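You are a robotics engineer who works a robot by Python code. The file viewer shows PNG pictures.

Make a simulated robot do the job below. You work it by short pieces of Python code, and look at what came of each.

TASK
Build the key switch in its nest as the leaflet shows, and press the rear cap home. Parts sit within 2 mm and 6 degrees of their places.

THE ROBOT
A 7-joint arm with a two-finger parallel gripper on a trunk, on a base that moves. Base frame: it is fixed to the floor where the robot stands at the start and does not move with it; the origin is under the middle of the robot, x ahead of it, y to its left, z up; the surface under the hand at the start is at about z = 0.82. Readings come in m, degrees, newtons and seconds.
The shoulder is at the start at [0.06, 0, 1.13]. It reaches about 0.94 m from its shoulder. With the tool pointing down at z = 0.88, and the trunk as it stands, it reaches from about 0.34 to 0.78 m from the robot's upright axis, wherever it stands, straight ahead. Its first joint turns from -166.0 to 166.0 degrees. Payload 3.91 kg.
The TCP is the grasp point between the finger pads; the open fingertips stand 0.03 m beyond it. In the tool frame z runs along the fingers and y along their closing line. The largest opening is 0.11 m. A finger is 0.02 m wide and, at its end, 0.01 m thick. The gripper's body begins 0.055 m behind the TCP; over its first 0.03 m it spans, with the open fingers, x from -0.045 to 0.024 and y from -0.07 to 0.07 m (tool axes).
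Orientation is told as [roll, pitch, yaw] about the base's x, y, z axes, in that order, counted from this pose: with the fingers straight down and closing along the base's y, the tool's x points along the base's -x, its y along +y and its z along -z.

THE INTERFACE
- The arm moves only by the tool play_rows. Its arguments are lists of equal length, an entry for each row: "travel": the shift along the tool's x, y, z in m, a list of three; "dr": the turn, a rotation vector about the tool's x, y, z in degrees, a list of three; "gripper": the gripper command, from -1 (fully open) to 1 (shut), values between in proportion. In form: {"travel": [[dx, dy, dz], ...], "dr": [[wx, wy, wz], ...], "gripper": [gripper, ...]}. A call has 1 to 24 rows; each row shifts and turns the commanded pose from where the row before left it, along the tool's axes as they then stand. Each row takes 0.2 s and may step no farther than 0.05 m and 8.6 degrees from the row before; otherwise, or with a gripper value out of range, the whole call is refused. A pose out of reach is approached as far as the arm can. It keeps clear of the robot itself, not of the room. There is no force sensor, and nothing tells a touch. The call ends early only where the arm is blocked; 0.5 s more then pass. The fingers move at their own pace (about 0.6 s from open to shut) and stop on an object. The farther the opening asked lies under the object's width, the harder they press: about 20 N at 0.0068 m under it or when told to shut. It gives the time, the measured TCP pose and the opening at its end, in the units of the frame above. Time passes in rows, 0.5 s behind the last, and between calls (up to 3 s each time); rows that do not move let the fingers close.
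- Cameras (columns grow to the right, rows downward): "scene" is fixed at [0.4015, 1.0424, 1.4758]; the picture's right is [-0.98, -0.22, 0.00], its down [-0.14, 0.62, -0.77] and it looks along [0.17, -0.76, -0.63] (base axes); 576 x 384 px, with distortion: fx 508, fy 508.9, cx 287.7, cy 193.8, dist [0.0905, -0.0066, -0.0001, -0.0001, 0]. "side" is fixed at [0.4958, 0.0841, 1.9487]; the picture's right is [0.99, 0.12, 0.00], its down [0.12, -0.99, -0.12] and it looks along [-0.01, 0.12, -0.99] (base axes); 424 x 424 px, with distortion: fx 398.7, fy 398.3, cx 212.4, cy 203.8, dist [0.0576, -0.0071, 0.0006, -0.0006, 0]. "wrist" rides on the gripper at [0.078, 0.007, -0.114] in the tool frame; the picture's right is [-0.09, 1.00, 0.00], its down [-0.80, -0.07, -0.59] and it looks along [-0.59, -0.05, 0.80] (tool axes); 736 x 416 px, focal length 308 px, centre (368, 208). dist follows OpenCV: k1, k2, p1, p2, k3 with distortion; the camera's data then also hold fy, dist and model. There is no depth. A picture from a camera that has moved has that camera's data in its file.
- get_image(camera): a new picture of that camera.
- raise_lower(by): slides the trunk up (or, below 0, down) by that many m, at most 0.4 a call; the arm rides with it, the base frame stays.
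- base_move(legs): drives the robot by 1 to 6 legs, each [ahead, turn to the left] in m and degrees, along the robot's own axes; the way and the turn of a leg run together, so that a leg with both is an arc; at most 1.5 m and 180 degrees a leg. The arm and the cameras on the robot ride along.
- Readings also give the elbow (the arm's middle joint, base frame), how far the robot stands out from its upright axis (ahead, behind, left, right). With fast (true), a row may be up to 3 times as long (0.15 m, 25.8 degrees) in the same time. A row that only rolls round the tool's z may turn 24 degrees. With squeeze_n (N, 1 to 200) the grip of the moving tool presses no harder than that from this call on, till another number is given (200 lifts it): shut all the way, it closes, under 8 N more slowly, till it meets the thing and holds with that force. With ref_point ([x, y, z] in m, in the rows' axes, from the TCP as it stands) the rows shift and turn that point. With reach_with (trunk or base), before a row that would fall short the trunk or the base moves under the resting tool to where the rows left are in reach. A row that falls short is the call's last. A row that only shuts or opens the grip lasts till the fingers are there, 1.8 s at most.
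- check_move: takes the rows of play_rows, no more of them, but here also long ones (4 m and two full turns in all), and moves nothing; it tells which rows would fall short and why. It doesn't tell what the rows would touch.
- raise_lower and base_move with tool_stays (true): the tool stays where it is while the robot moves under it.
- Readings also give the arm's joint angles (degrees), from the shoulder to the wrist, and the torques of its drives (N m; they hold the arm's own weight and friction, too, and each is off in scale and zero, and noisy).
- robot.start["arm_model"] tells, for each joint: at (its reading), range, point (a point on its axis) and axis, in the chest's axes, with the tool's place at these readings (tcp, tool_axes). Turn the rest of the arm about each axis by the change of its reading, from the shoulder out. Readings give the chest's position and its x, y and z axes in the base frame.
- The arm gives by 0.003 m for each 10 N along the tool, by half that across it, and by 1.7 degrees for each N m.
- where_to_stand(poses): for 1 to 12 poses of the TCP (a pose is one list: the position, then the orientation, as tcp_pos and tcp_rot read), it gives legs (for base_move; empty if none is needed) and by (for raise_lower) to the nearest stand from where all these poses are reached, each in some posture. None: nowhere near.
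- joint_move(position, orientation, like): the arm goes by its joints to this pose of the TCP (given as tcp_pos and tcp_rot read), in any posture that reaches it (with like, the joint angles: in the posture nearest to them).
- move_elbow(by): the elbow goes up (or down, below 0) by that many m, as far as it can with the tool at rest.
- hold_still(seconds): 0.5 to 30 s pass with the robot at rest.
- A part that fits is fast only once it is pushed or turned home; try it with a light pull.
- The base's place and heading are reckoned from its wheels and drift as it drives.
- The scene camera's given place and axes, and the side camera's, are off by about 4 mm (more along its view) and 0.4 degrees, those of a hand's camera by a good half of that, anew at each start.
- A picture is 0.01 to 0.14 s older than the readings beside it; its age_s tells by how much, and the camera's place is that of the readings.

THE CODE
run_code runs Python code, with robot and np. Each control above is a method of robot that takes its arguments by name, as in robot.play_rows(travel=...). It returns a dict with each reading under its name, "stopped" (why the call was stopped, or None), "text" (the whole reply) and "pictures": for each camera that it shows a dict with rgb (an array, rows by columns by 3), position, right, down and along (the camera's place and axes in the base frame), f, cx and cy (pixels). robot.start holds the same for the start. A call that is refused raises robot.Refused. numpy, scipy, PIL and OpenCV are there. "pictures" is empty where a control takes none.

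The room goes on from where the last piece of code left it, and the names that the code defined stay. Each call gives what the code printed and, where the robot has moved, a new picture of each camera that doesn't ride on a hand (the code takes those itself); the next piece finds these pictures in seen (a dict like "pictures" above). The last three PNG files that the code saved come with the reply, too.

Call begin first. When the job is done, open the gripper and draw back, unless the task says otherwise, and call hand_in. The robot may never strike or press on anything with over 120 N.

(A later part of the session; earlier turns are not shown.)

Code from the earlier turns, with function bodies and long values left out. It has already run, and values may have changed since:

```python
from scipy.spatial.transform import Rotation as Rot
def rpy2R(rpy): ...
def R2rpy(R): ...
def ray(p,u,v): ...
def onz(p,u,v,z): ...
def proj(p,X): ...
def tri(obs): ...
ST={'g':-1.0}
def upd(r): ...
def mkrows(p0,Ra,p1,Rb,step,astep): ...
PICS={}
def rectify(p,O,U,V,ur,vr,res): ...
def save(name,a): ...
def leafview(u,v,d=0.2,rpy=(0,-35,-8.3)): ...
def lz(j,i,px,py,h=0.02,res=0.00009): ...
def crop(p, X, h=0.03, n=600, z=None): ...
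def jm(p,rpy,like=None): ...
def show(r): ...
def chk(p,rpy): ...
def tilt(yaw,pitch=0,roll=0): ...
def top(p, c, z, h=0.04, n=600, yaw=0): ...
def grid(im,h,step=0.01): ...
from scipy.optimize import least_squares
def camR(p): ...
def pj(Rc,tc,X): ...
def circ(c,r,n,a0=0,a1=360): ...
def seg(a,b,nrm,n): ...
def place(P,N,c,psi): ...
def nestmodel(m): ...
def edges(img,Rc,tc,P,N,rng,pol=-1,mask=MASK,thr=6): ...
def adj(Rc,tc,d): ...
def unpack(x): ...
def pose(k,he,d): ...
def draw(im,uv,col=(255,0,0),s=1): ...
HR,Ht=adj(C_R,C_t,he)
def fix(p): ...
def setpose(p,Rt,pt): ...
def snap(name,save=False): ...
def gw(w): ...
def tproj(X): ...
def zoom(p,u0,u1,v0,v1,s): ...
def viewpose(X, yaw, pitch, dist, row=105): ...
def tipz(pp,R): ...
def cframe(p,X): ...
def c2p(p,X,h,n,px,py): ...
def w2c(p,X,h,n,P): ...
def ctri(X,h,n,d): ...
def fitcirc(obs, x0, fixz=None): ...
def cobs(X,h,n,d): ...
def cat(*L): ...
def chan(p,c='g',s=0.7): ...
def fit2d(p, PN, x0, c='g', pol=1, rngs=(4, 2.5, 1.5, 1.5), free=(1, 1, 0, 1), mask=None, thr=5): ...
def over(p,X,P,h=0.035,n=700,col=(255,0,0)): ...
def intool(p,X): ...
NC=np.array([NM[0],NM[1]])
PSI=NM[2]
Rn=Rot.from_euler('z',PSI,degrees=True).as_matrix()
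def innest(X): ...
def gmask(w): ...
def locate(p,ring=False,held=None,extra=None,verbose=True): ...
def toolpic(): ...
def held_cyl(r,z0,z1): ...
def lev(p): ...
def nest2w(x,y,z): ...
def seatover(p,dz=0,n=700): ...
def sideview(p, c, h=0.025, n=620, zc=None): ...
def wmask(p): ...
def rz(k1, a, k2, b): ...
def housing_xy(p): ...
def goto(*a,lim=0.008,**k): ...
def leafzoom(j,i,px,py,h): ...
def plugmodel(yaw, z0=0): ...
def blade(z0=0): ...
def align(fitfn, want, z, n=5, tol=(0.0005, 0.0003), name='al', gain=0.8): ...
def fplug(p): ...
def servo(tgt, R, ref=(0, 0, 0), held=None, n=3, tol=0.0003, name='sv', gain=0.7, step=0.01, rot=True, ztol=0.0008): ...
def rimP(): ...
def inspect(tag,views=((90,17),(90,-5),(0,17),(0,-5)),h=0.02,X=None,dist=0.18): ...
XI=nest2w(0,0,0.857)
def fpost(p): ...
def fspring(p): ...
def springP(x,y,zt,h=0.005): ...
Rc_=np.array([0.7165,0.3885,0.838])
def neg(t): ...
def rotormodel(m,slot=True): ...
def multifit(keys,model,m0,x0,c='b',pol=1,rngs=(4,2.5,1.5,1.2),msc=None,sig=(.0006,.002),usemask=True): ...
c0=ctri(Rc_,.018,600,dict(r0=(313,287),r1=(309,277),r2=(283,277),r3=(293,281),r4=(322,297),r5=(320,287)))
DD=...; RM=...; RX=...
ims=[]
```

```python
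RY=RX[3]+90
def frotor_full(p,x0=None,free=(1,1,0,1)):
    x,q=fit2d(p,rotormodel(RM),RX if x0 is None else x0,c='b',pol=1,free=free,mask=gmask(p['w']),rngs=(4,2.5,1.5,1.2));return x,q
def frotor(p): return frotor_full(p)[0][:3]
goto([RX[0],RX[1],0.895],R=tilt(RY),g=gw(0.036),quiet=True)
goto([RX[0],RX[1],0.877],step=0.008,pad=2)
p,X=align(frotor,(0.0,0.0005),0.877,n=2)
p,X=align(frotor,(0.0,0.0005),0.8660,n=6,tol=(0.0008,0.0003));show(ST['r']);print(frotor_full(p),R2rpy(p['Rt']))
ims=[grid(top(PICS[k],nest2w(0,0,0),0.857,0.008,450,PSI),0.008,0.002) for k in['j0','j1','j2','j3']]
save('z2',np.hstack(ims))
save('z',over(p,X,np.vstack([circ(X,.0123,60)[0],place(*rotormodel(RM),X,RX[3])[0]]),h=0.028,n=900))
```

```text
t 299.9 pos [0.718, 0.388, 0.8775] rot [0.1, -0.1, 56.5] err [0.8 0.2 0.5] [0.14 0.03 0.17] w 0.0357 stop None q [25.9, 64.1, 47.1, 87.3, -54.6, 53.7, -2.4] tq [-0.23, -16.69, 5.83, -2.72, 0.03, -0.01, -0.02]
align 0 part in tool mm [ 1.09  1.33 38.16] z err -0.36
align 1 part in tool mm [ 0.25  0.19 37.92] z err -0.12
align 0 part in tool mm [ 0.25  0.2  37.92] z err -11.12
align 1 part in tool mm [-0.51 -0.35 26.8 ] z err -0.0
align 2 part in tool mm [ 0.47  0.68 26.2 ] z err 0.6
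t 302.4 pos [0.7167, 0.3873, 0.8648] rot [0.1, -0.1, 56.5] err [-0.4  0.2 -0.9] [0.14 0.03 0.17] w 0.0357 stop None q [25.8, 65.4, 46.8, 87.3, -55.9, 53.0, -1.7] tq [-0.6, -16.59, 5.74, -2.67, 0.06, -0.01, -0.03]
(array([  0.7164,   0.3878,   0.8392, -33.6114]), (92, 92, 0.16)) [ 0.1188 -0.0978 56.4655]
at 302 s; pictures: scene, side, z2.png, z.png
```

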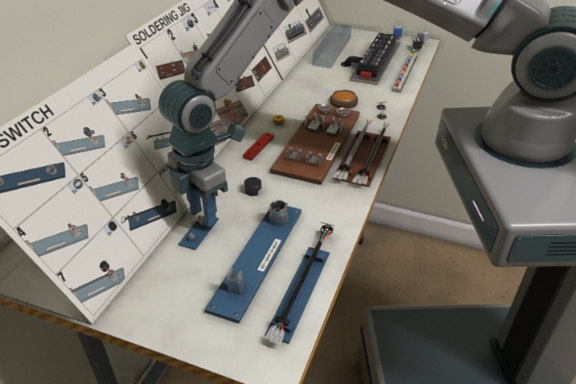

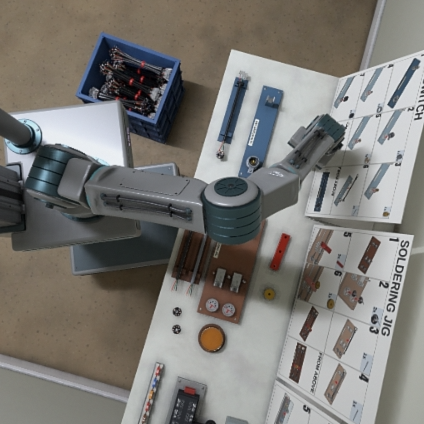

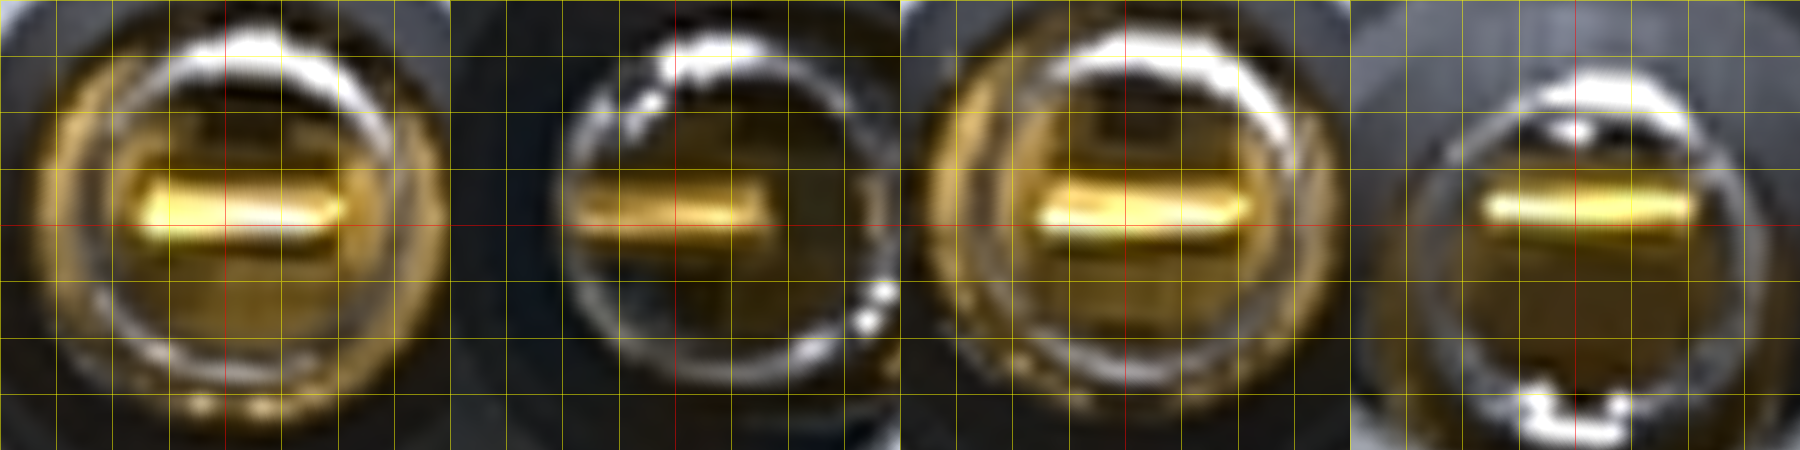

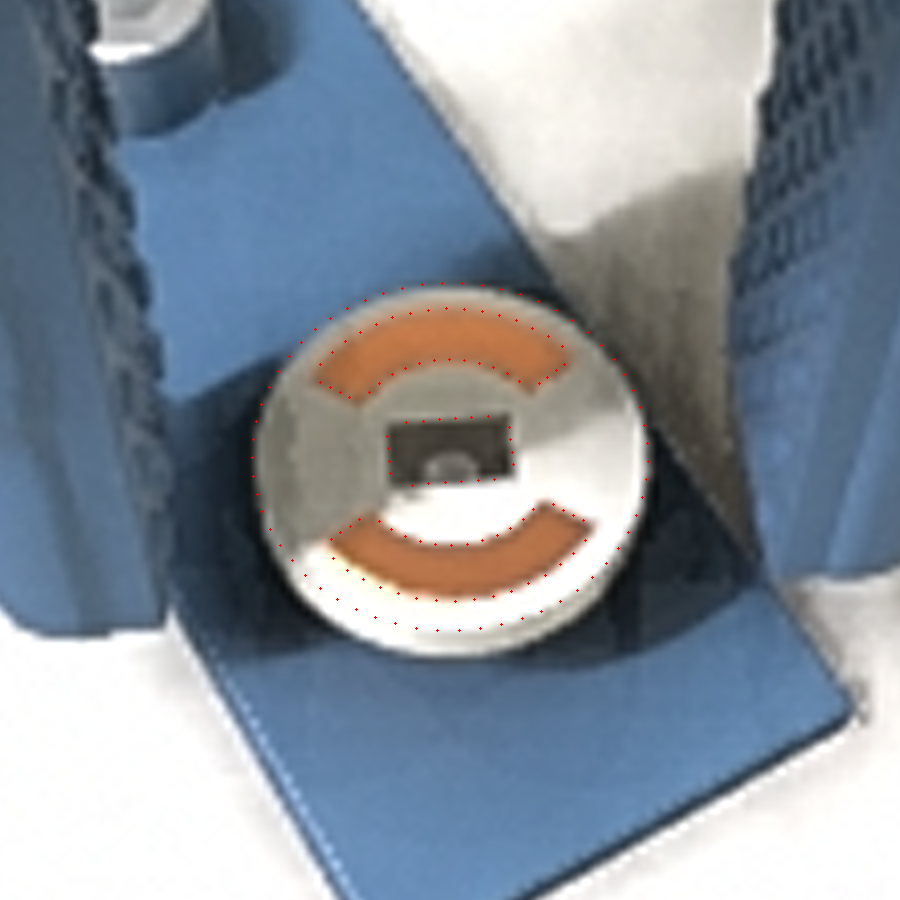

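```python
def inhand_rotor(p,z=-0.0262,freez=False):
    q=lev(p);x,ql=fit2d(q,rotormodel(RM),[-0.0004,0.0005,z,-90],c='b',pol=1,free=(1,1,int(freez),1),rngs=(3,2,1.5,1.2));return x,ql
goto(g=gw(0.029),pad=2,squeeze_n=6)
goto(g=1,pad=7);p=snap('r6');print(p['pt'],inhand_rotor(p),inhand_rotor(p,freez=True))
goto(ST['cp']+[0,0,0.006],step=0.002,pad=1);p=snap('r7');print(inhand_rotor(p),inhand_rotor(p,freez=True))
goto(ST['cp']+[0,0,0.02],step=0.005,pad=1);p=snap('r8');print(inhand_rotor(p),inhand_rotor(p,freez=True))
save('z',np.hstack([over(lev(PICS[k]),[0,0.0005,-0.027],None,h=0.02,n=600) for k in['r6','r7','r8']]))
```

```text
t 303.4 pos [0.7175, 0.388, 0.8664] rot [0.1, -0.1, 56.5] err [0.4 0.9 0.7] [0.14 0.03 0.17] w 0.0299 stop None q [25.8, 65.3, 46.9, 87.3, -55.9, 53.0, -1.7] tq [-0.53, -16.54, 5.75, -2.86, 0.05, 0.0, -0.05]
t 305.6 pos [0.7176, 0.3881, 0.8663] rot [0.1, 0.0, 56.5] err [0.5 1.  0.6] [0.06 0.08 0.17] w 0.0239 stop None q [25.8, 65.3, 46.8, 87.2, -55.9, 53.1, -1.7] tq [-0.68, -16.29, 5.72, -2.84, 0.04, -0.02, -0.02]
[0.7176 0.3882 0.8665] (array([ -0.0011,   0.0003,  -0.0262, -90.0268]), (92, 92, 0.2)) (array([ -0.0004,   0.0003,  -0.0275, -90.0409]), (92, 92, 0.2))
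t 306.5 pos [0.7179, 0.3883, 0.8718] rot [0.1, -0.1, 56.5] err [0.8 1.2 0.1] [0.14 0.03 0.17] w 0.0239 stop None q [25.9, 64.8, 47.1, 87.3, -55.4, 53.4, -1.9] tq [-0.24, -16.56, 5.89, -2.75, 0.08, 0.11, -0.06]
(array([ -0.0011,   0.0004,  -0.0262, -89.8266]), (92, 92, 0.22)) (array([ -0.0002,   0.0003,  -0.0278, -89.9018]), (92, 92, 0.22))
t 307.7 pos [0.7155, 0.3879, 0.8935] rot [0.1, -0.1, 56.5] err [-1.6  0.8  1.8] [0.14 0.03 0.17] w 0.0239 stop None q [26.5, 62.7, 48.1, 87.9, -53.9, 54.7, -2.5] tq [-0.43, -15.96, 5.76, -3.1, 0.1, 0.04, -0.06]
(array([ -0.0011,   0.0003,  -0.0262, -89.9888]), (75, 92, 0.18)) (array([  0.0003,   0.0002,  -0.0289, -89.8432]), (76, 92, 0.24))
at 308 s; pictures: scene, side, z.png
```

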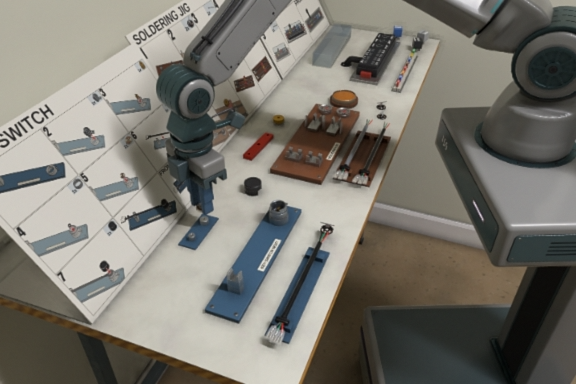

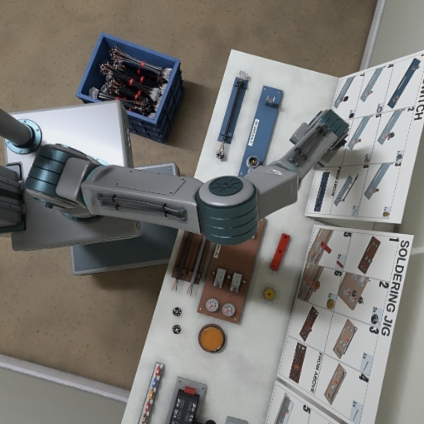

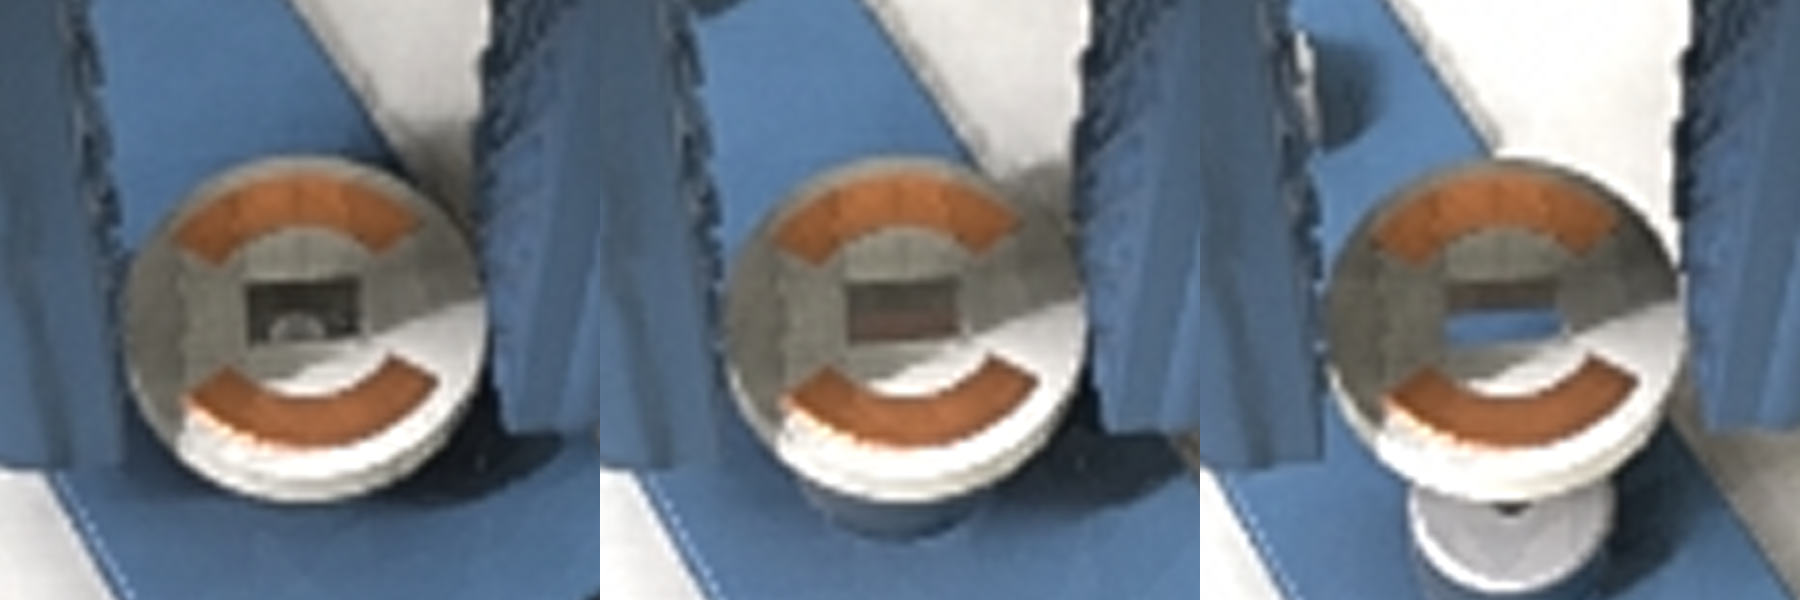

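```python
goto([0.70,0.385,0.93],step=0.015,quiet=True)
goto([NC[0]+0.002,NC[1],0.93],R=tilt(PSI),step=0.02,astep=6,quiet=True)
ST['off']=np.array([-.001,-.0008,-0.0005])
BX,BY=0.00065,-0.00058
ref=[0.00055,0.0003,0.0312]
HRo=[held_cyl(.0135,.025,.033)]
p=servo(nest2w(BX,BY,0.895),tilt(PSI),ref=ref,held=HRo,n=3,rot=False,step=0.006,name='r9')
print(inhand_rotor(p,-0.0272));locate(p,held=HRo+wmask(p))
def blade2(): return np.array([[x,y,z] for x in np.linspace(-.0035,.0035,8) for y,z in((-.001,.8585),(.001,.8585))])
P=np.vstack([rimP(),place(blade2(),blade2(),nest2w(BX,BY,0),PSI+90)[0]])
save('z',np.hstack([over(p,nest2w(0,-0.005,0.86),P,h=0.045,n=800),over(p,nest2w(BX,BY,0.858),P,h=0.012,n=800)]))
```

```text
servo 0 err nest mm [-1.02 -0.93 -0.57] rot [0.04 0.03 0.09] off [-1.  -0.8 -0.5] w 0.0239 tq2 -12.35
servo 1 err nest mm [-0.68  0.14 -0.44] rot [-0.    0.03  0.07] off [-1.8 -1.3 -0.9] w 0.0239 tq2 -12.55
servo 2 err nest mm [ 0.34  0.44 -0.44] rot [-0.    0.05  0.1 ] off [-2.3 -1.2 -1.2] w 0.0239 tq2 -12.58
(array([ -0.0005,   0.0003,  -0.0272, -90.0607]), (92, 92, 0.13))
locate n 77 med 0.63 d [ 0.74  0.41 -0.94] [ 0.08 -0.21 -0.03] tcp in nest [ 0.0008 -0.0013  0.9266] rpy [ 0.01 -0.05 -8.69]
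at 313 s; pictures: scene, side, z.png
```

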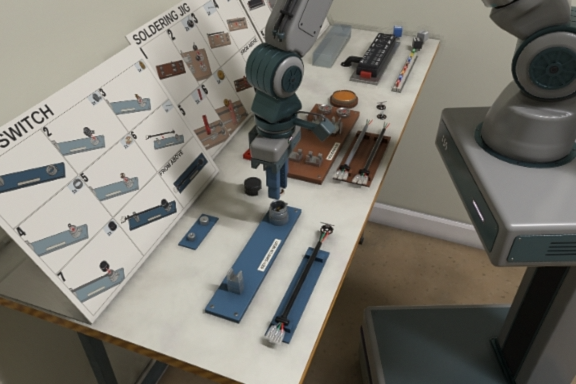

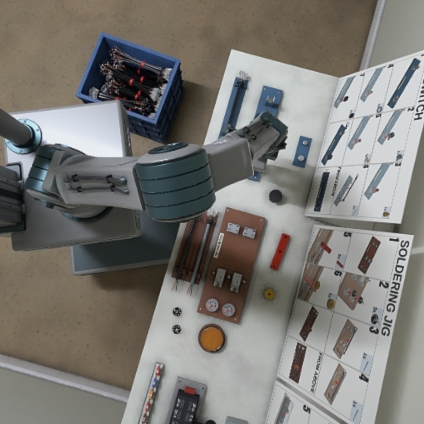

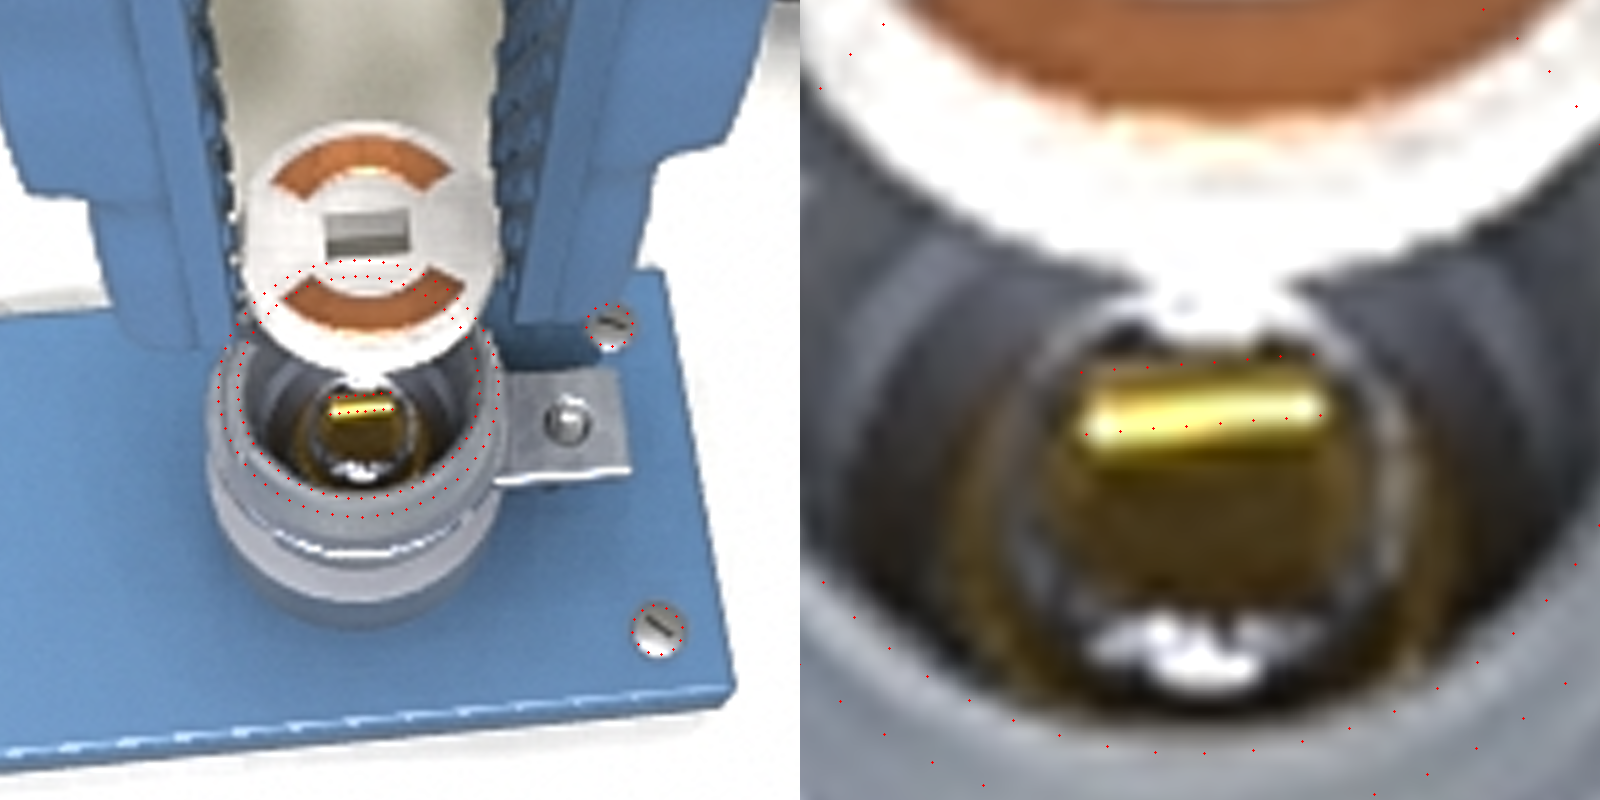

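```python
BX,BY=0.0006,-0.00063
def fine(tgt,R,ref,held,tol,n=14,name='sv',gain=0.5,step=0.002,fitfn=None):
    ref=np.array(ref,float);off=ST['off']
    for i in range(n):
        goto(tgt+off-R@ref,R=R,step=step,pad=2,quiet=True)
        p=snap(name);locate(p,held=(held or [])+wmask(p),verbose=False)
        e=tgt-p['pt']-p['Rt']@ref;en=Rn.T@e;er=np.degrees(Rot.from_matrix(R@p['Rt'].T).as_rotvec())
        print('fine',i,'err nest mm',(en*1e3).round(2),'rot',er.round(2),'off',(off*1e3).round(1),'w',ST['w'],'tq2',ST['r']['joint torques'][1])
        if (np.abs(en)<np.array(tol)).all() or i==n-1: break
        off=off+gain*e*[1,1,0.6]
    ST['off']=off;return p
p=servo(nest2w(BX,BY,0.870),tilt(PSI),ref=ref,held=HRo,n=3,rot=False,step=0.005)
p=fine(nest2w(BX,BY,0.8655),tilt(PSI),ref,HRo,(0.00028,0.00015,0.001),name='r10')
print(inhand_rotor(p,-0.0272));show(ST['r'])
save('z',over(p,nest2w(0,-0.005,0.86),P,h=0.045,n=900))
```

```text
servo 0 err nest mm [1.1  0.08 0.93] rot [ 0.08 -0.05  0.03] off [-2.3 -1.2 -1.2] w 0.0239 tq2 -12.39
servo 1 err nest mm [ 1.   -0.35  0.54] rot [ 0.07 -0.03  0.02] off [-1.5 -1.2 -0.6] w 0.0239 tq2 -12.86
servo 2 err nest mm [-0.23  0.21 -0.51] rot [ 0.05 -0.05  0.03] off [-0.8 -1.6 -0.2] w 0.0239 tq2 -12.89
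fine 0 err nest mm [-0.47  0.07  0.2 ] rot [ 0.07 -0.08  0.  ] off [-0.8 -1.6 -0.2] w 0.0239 tq2 -12.96
fine 1 err nest mm [-0.42 -0.07 -0.78] rot [ 0.08 -0.04  0.02] off [-1.1 -1.5 -0.1] w 0.0239 tq2 -12.98
fine 2 err nest mm [-0.37  0.02 -0.83] rot [ 0.06 -0.02  0.01] off [-1.3 -1.5 -0.3] w 0.0239 tq2 -12.86
fine 3 err nest mm [0.55 0.32 0.26] rot [ 0.12 -0.02  0.02] off [-1.5 -1.5 -0.6] w 0.0239 tq2 -12.91
fine 4 err nest mm [-0.41 -0.16 -0.59] rot [ 0.07 -0.04  0.01] off [-1.2 -1.3 -0.5] w 0.0239 tq2 -12.89
fine 5 err nest mm [-0.43 -0.13 -0.55] rot [ 0.09 -0.05  0.01] off [-1.4 -1.4 -0.7] w 0.0239 tq2 -12.95
fine 6 err nest mm [-0.42 -0.15 -0.55] rot [ 0.09 -0.05  0.02] off [-1.6 -1.4 -0.9] w 0.0239 tq2 -12.98
fine 7 err nest mm [ 0.39  0.17 -0.38] rot [ 0.09 -0.05 -0.02] off [-1.8 -1.5 -1. ] w 0.0239 tq2 -12.9
fine 8 err nest mm [0.41 0.15 0.58] rot [ 0.07 -0.07 -0.01] off [-1.6 -1.4 -1.1] w 0.0239 tq2 -12.86
fine 9 err nest mm [-0.52 -0.27 -0.29] rot [ 0.03 -0.07  0.01] off [-1.4 -1.4 -1. ] w 0.0239 tq2 -12.97
fine 10 err nest mm [ 0.34 -0.04 -0.24] rot [ 0.14 -0.05 -0.  ] off [-1.7 -1.5 -1.1] w 0.0239 tq2 -12.85
fine 11 err nest mm [ 0.35 -0.01 -0.25] rot [ 0.07 -0.02 -0.02] off [-1.5 -1.5 -1.1] w 0.0239 tq2 -12.89
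fine 12 err nest mm [-0.47 -0.64 -0.19] rot [ 0.06 -0.04 -0.01] off [-1.3 -1.5 -1.2] w 0.0239 tq2 -12.81
fine 13 err nest mm [-0.86  0.24 -0.06] rot [ 0.08 -0.07 -0.01] off [-1.6 -1.8 -1.3] w 0.0239 tq2 -13.06
(array([ -0.0005,   0.0003,  -0.0272, -90.0952]), (92, 92, 0.12))
t 326.7 pos [0.5832, 0.3533, 0.8966] rot [-0.1, 0.2, -8.6] err [2.4 1.  1.2] [-0.07  0.21 -0.  ] w 0.0239 stop None q [22.9, 43.6, 34.0, 118.2, -46.1, 32.4, 67.9] tq [-0.42, -13.06, 3.03, -2.64, 0.02, 0.02, -0.04]
at 327 s; pictures: scene, side, z.png
```

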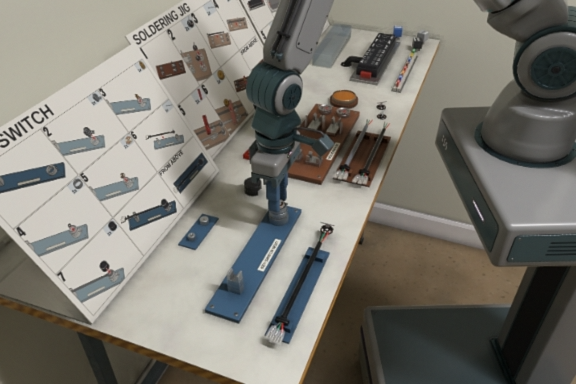

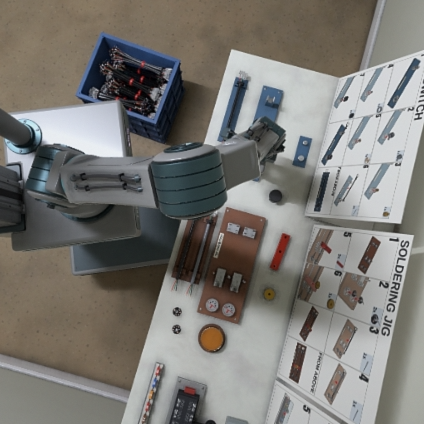

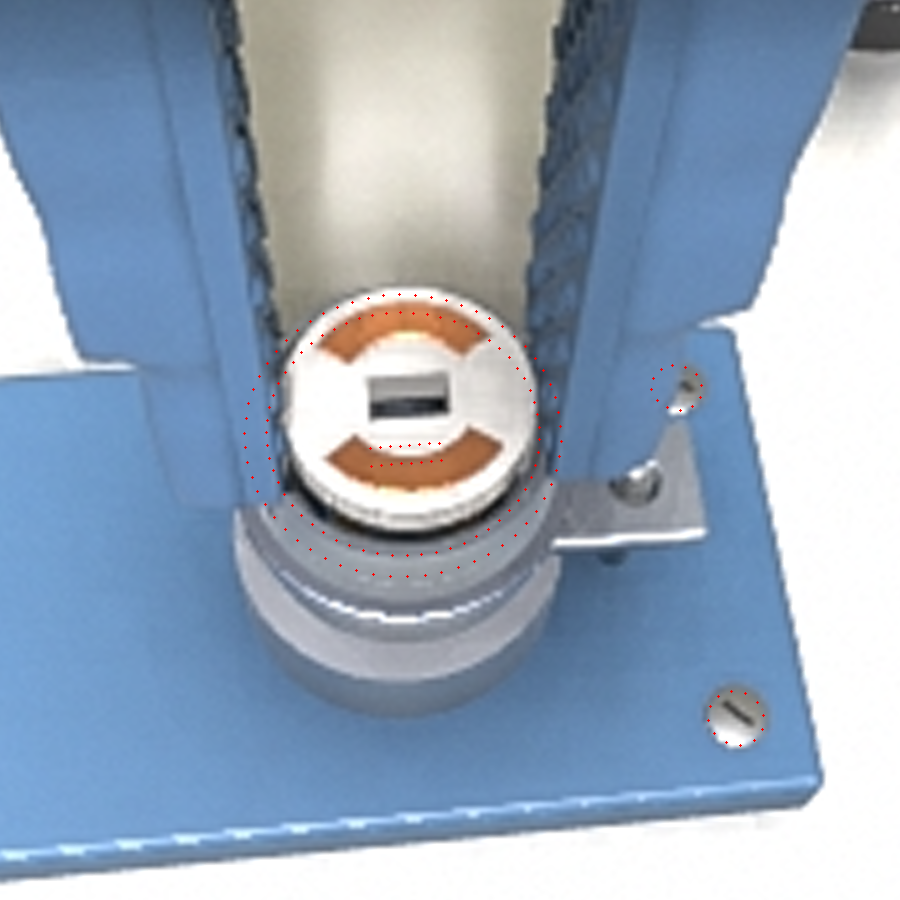

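```python
def settle_release(tgt,R,ref,held,tol,wopen,tries=6,name='sv'):
    ref=np.array(ref,float)
    for t in range(tries):
        p=fine(tgt,R,ref,held,tol,n=8,name=name,gain=0.4)
        goto(quiet=True,pad=0);p=snap(name);locate(p,held=(held or [])+wmask(p),verbose=False)
        en=Rn.T@(tgt-p['pt']-p['Rt']@ref);print('confirm',(en*1e3).round(2))
        if (np.abs(en)<np.array(tol)).all():
            goto(g=gw(wopen),pad=3);return True
    return False
ST['off']=np.array([-0.0016,-0.0015,-0.0012])
done=settle_release(nest2w(BX-0.00005,BY,0.8654),tilt(PSI),ref,HRo,(0.00042,0.00017,0.0008),0.030,name='r11')
print(done)
p=snap('r12');locate(p,held=HRo+wmask(p))
save('z',np.hstack([over(PICS[k],nest2w(0,-0.005,0.86),None,h=0.03,n=800) for k in['r11','r12']]))
```

```text
fine 0 err nest mm [-0.48 -0.53  0.53] rot [ 0.09 -0.1   0.03] off [-1.6 -1.5 -1.2] w 0.0239 tq2 -13.25
fine 1 err nest mm [0.11 0.41 0.36] rot [ 0.04 -0.03 -0.03] off [-1.8 -1.7 -1.1] w 0.0239 tq2 -12.86
fine 2 err nest mm [ 0.09  0.35 -0.41] rot [ 0.05 -0.09  0.  ] off [-1.8 -1.5 -1. ] w 0.0239 tq2 -12.89
fine 3 err nest mm [ 1.01  0.45 -0.46] rot [ 0.13 -0.1   0.03] off [-1.7 -1.4 -1.1] w 0.0239 tq2 -13.19
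fine 4 err nest mm [ 0.06  0.1  -0.25] rot [ 0.04 -0.05 -0.02] off [-1.3 -1.3 -1.2] w 0.0239 tq2 -12.84
confirm [ 0.03  0.11 -0.18]
t 331.8 pos [0.5806, 0.3535, 0.8957] rot [-0.1, 0.2, -8.6] err [-0.5  0.6  0.3] [-0.07  0.21 -0.  ] w 0.0296 stop None q [22.7, 43.5, 33.9, 118.3, -46.1, 32.3, 68.0] tq [-0.51, -12.93, 3.1, -2.63, 0.05, 0.0, -0.05]
True
locate n 64 med 0.38 d [0.93 0.25 0.33] [ 0.01 -0.13  0.06] tcp in nest [ 0.0011 -0.0008  0.8966] rpy [-0.08  0.05 -8.58]
at 332 s; pictures: scene, side, z.png
```

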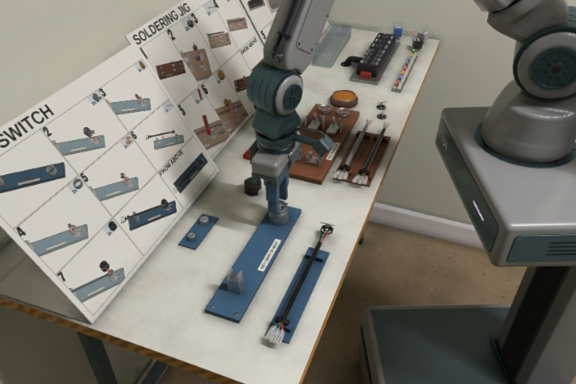

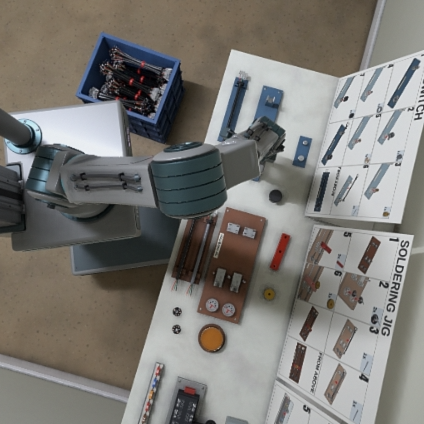

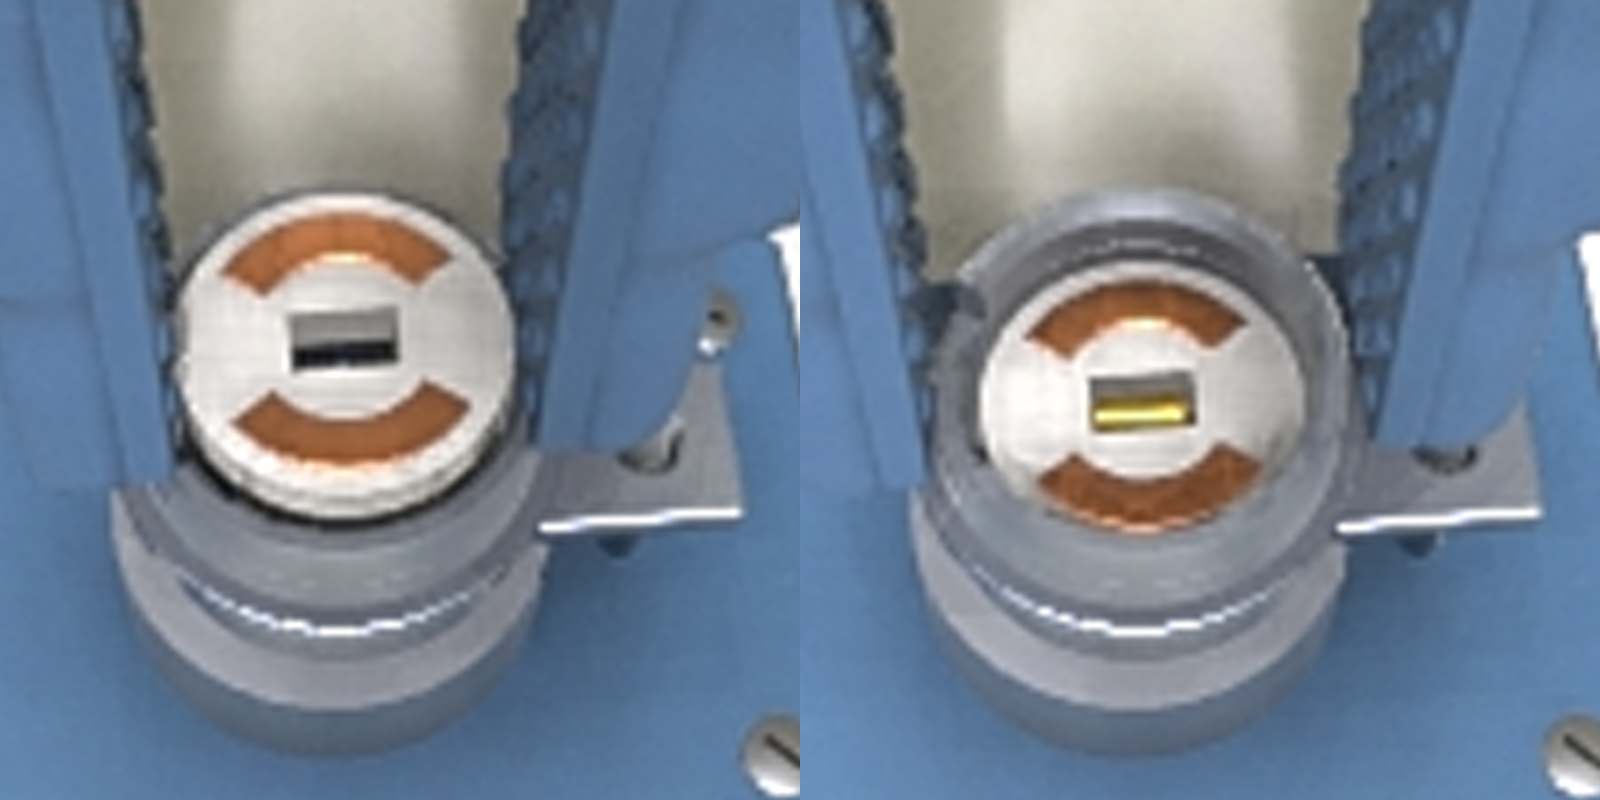

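```python
goto(ST['cp']+[0,0,0.02],step=0.007,quiet=True)
goto(g=gw(0.07),quiet=True,pad=1)
save('z',inspect('m',views=((0,17),(0,-5),(90,17),(90,-5))))
def fit6(keys,PN,x0,c='b',pol=1,rngs=(4,2.5,1.5,1.2),usemask=True):
    # x=[x,y,z (nest), yaw, tilt about nest x, tilt about nest y]
    ps=[PICS[k] for k in keys];im=[chan(p,c,0.6) for p in ps];x=np.array(x0,float)
    def un(x):
        R=Rn@Rot.from_rotvec([x[4],x[5],0],degrees=True).as_matrix()@Rot.from_euler('z',x[3],degrees=True).as_matrix()
        return PN[0]@R.T+nest2w(*x[:3]),PN[1]@R.T
    for rng in rngs:
        P,N=un(x);O=[edges(im[i],camR(p),p['position'],P,N,rng,pol,gmask(p['w']) if usemask else None) for i,p in enumerate(ps)]
        def f(x):
            P,N=un(x);return np.concatenate([((pj(camR(p),p['position'],P[O[i][0]])-O[i][1][O[i][0]])*O[i][2][O[i][0]]).sum(1) for i,p in enumerate(ps)])
        s=least_squares(f,x,x_scale=[1e-3]*3+[1]*3,loss='cauchy',f_scale=0.8 if rng>2 else 0.3);x=s.x
    print('fit6 n',len(s.fun),'med',np.median(np.abs(s.fun)).round(2),'xyz mm',(x[:3]*1e3).round(2),'yaw,tx,ty',x[3:].round(2))
    return x,un(x)[0]
x,P=fit6([f'm{i}' for i in range(4)],rotormodel(RM,slot=False),[BX,BY,0.859,90,0,0])
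```

```text
t 340.0 pos [0.5872, 0.3733, 0.9168] rot [-0.1, -4.8, 81.3] err [0.4 2.5 0.4] [-0.21 -0.07 -0.11] w 0.0695 stop None q [37.5, 51.5, 54.7, 117.8, -60.8, 41.7, -11.1] tq [-0.43, -12.06, 5.47, -2.62, 0.14, -0.02, -0.05]
fit6 n 280 med 0.22 xyz mm [  1.07  -0.86 858.79] yaw,tx,ty [89.57 -0.41 -0.77]
at 340 s; pictures: scene, side, z.png
```

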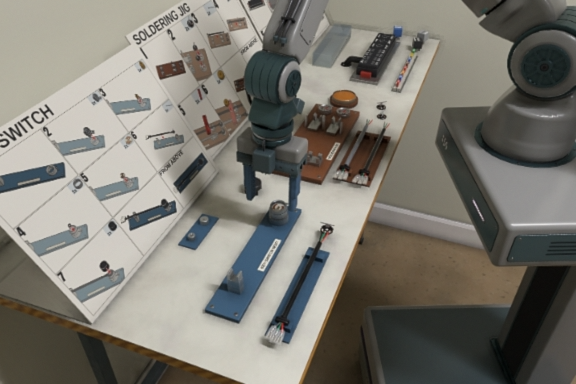

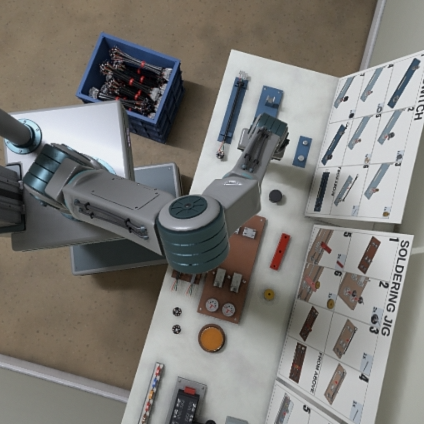

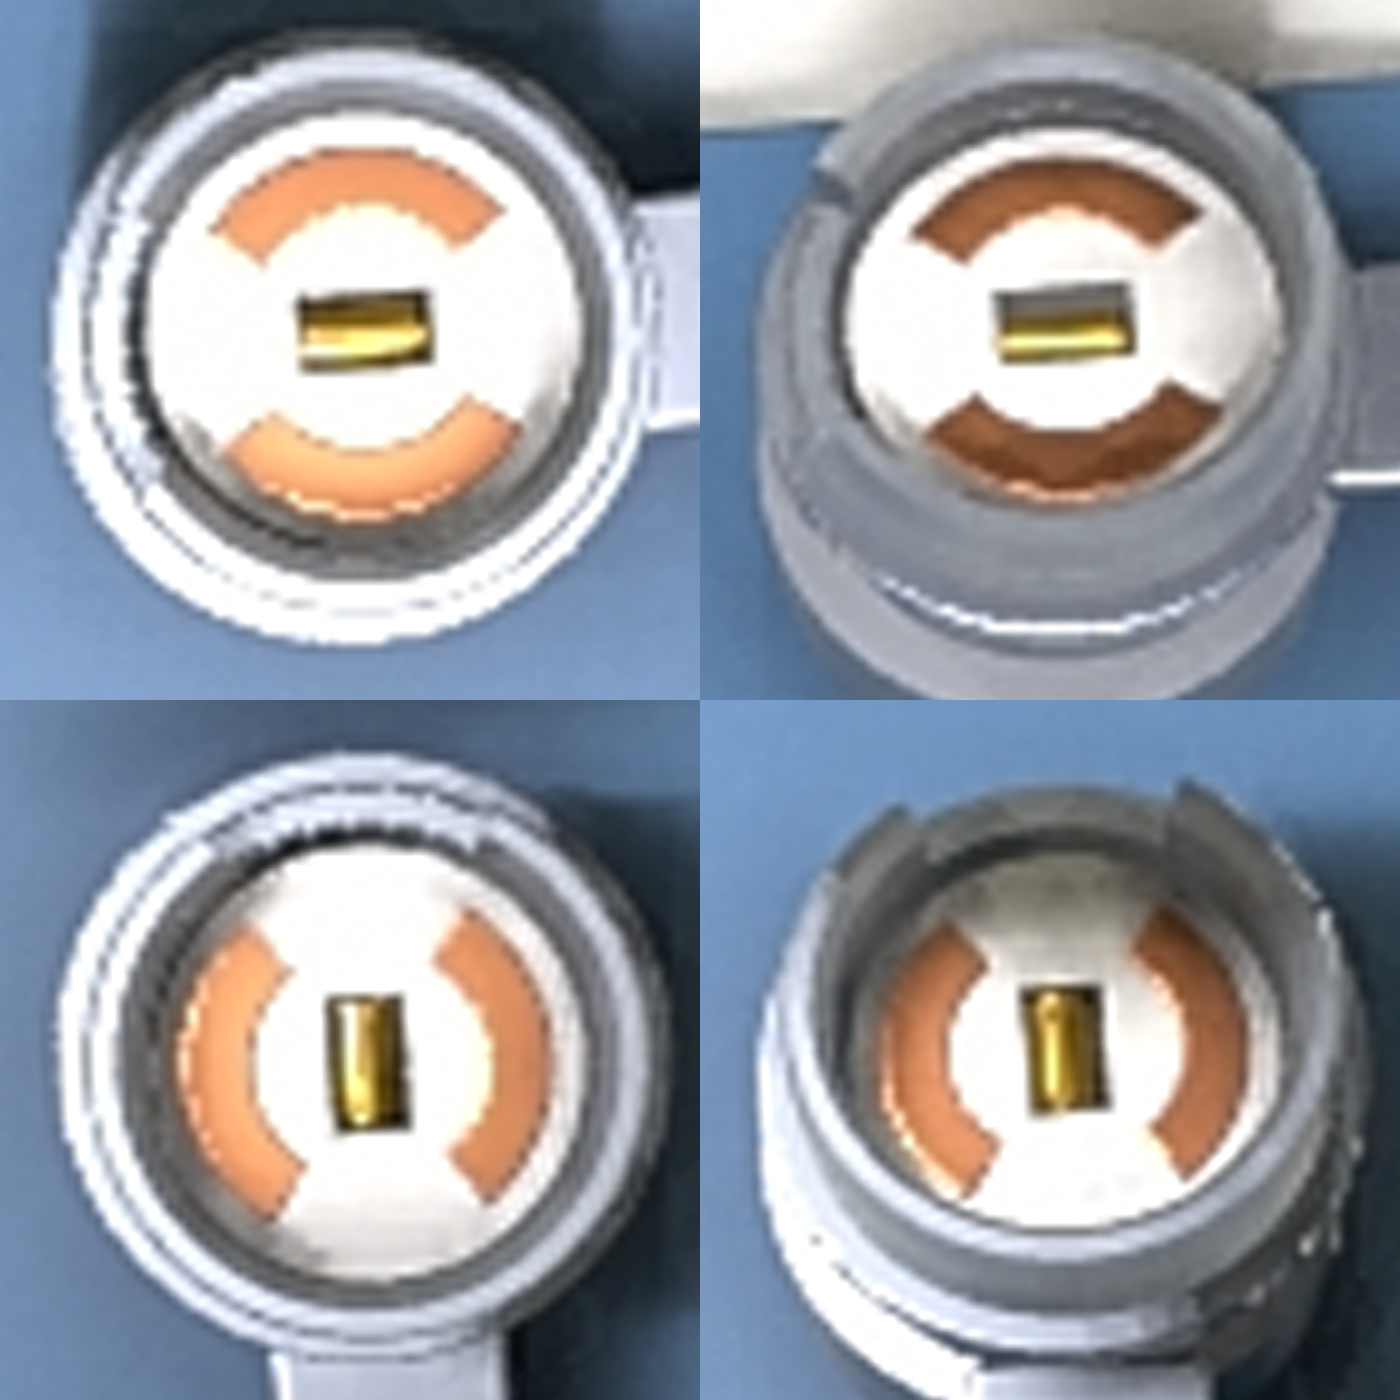

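```python
s=ctri(XI,.02,700,dict(j0=(362,360),j1=(362,385),j2=(358,335),j3=(364,372)));print('spring top',innest(s[0]),s[1])
goto([0.56,0.37,0.94],R=tilt(PSI+45),g=-1,quiet=True)
Bc=np.array([0.485,0.372,0.836])
for i,(y,pi,dist,row) in enumerate([(PSI+90,10,0.175,105),(PSI+90,-25,0.175,100),(PSI,0,0.175,100),(PSI,15,0.175,100),(PSI-90,0,0.175,100),(PSI-90,-35,0.175,90)]):
    pp,R=viewpose(Bc,y,pi,dist,row);pp[2]=max(pp[2],pp[2]+0.872-tipz(pp,R));print(pp,tipz(pp,R))
    goto(pp,R=R,pad=2,quiet=True);p=snap(f'e{i}');print(p['q'])
ims=[crop(PICS[f'e{i}'],Bc,0.025,600) for i in range(6)]
save('z',np.vstack([np.hstack(ims[:3]),np.hstack(ims[3:])]))
```

```text
spring top [ 0.0007 -0.0006  0.8525] [0.11, 0.21, 0.19, 0.3]
[0.4928 0.4028 0.9033] 0.8719999999999999
[20.4, 47.9, 50.0, 124.5, -61.3, 49.7, 7.4]
[0.4883 0.3717 0.9034] 0.872
[43.7, 45.0, 48.9, 140.2, -98.9, 8.5, 25.0]
[0.5094 0.3649 0.902 ] 0.8720000000000001
[34.6, 48.2, 53.9, 129.6, -68.3, 40.6, 94.2]
[0.5223 0.363  0.9036] 0.872
[40.5, 58.1, 59.4, 119.1, -51.8, 53.2, 74.4]
[0.4779 0.3476 0.902 ] 0.8720000000000001
[11.4, 32.2, 23.5, 136.5, -42.8, 18.1, 163.7]
[0.4823 0.3795 0.9023] 0.8720000000000001
[-25.2, 42.2, 1.4, 117.3, -28.9, 52.7, 164.4]
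at 354 s; pictures: scene, side, z.png
```

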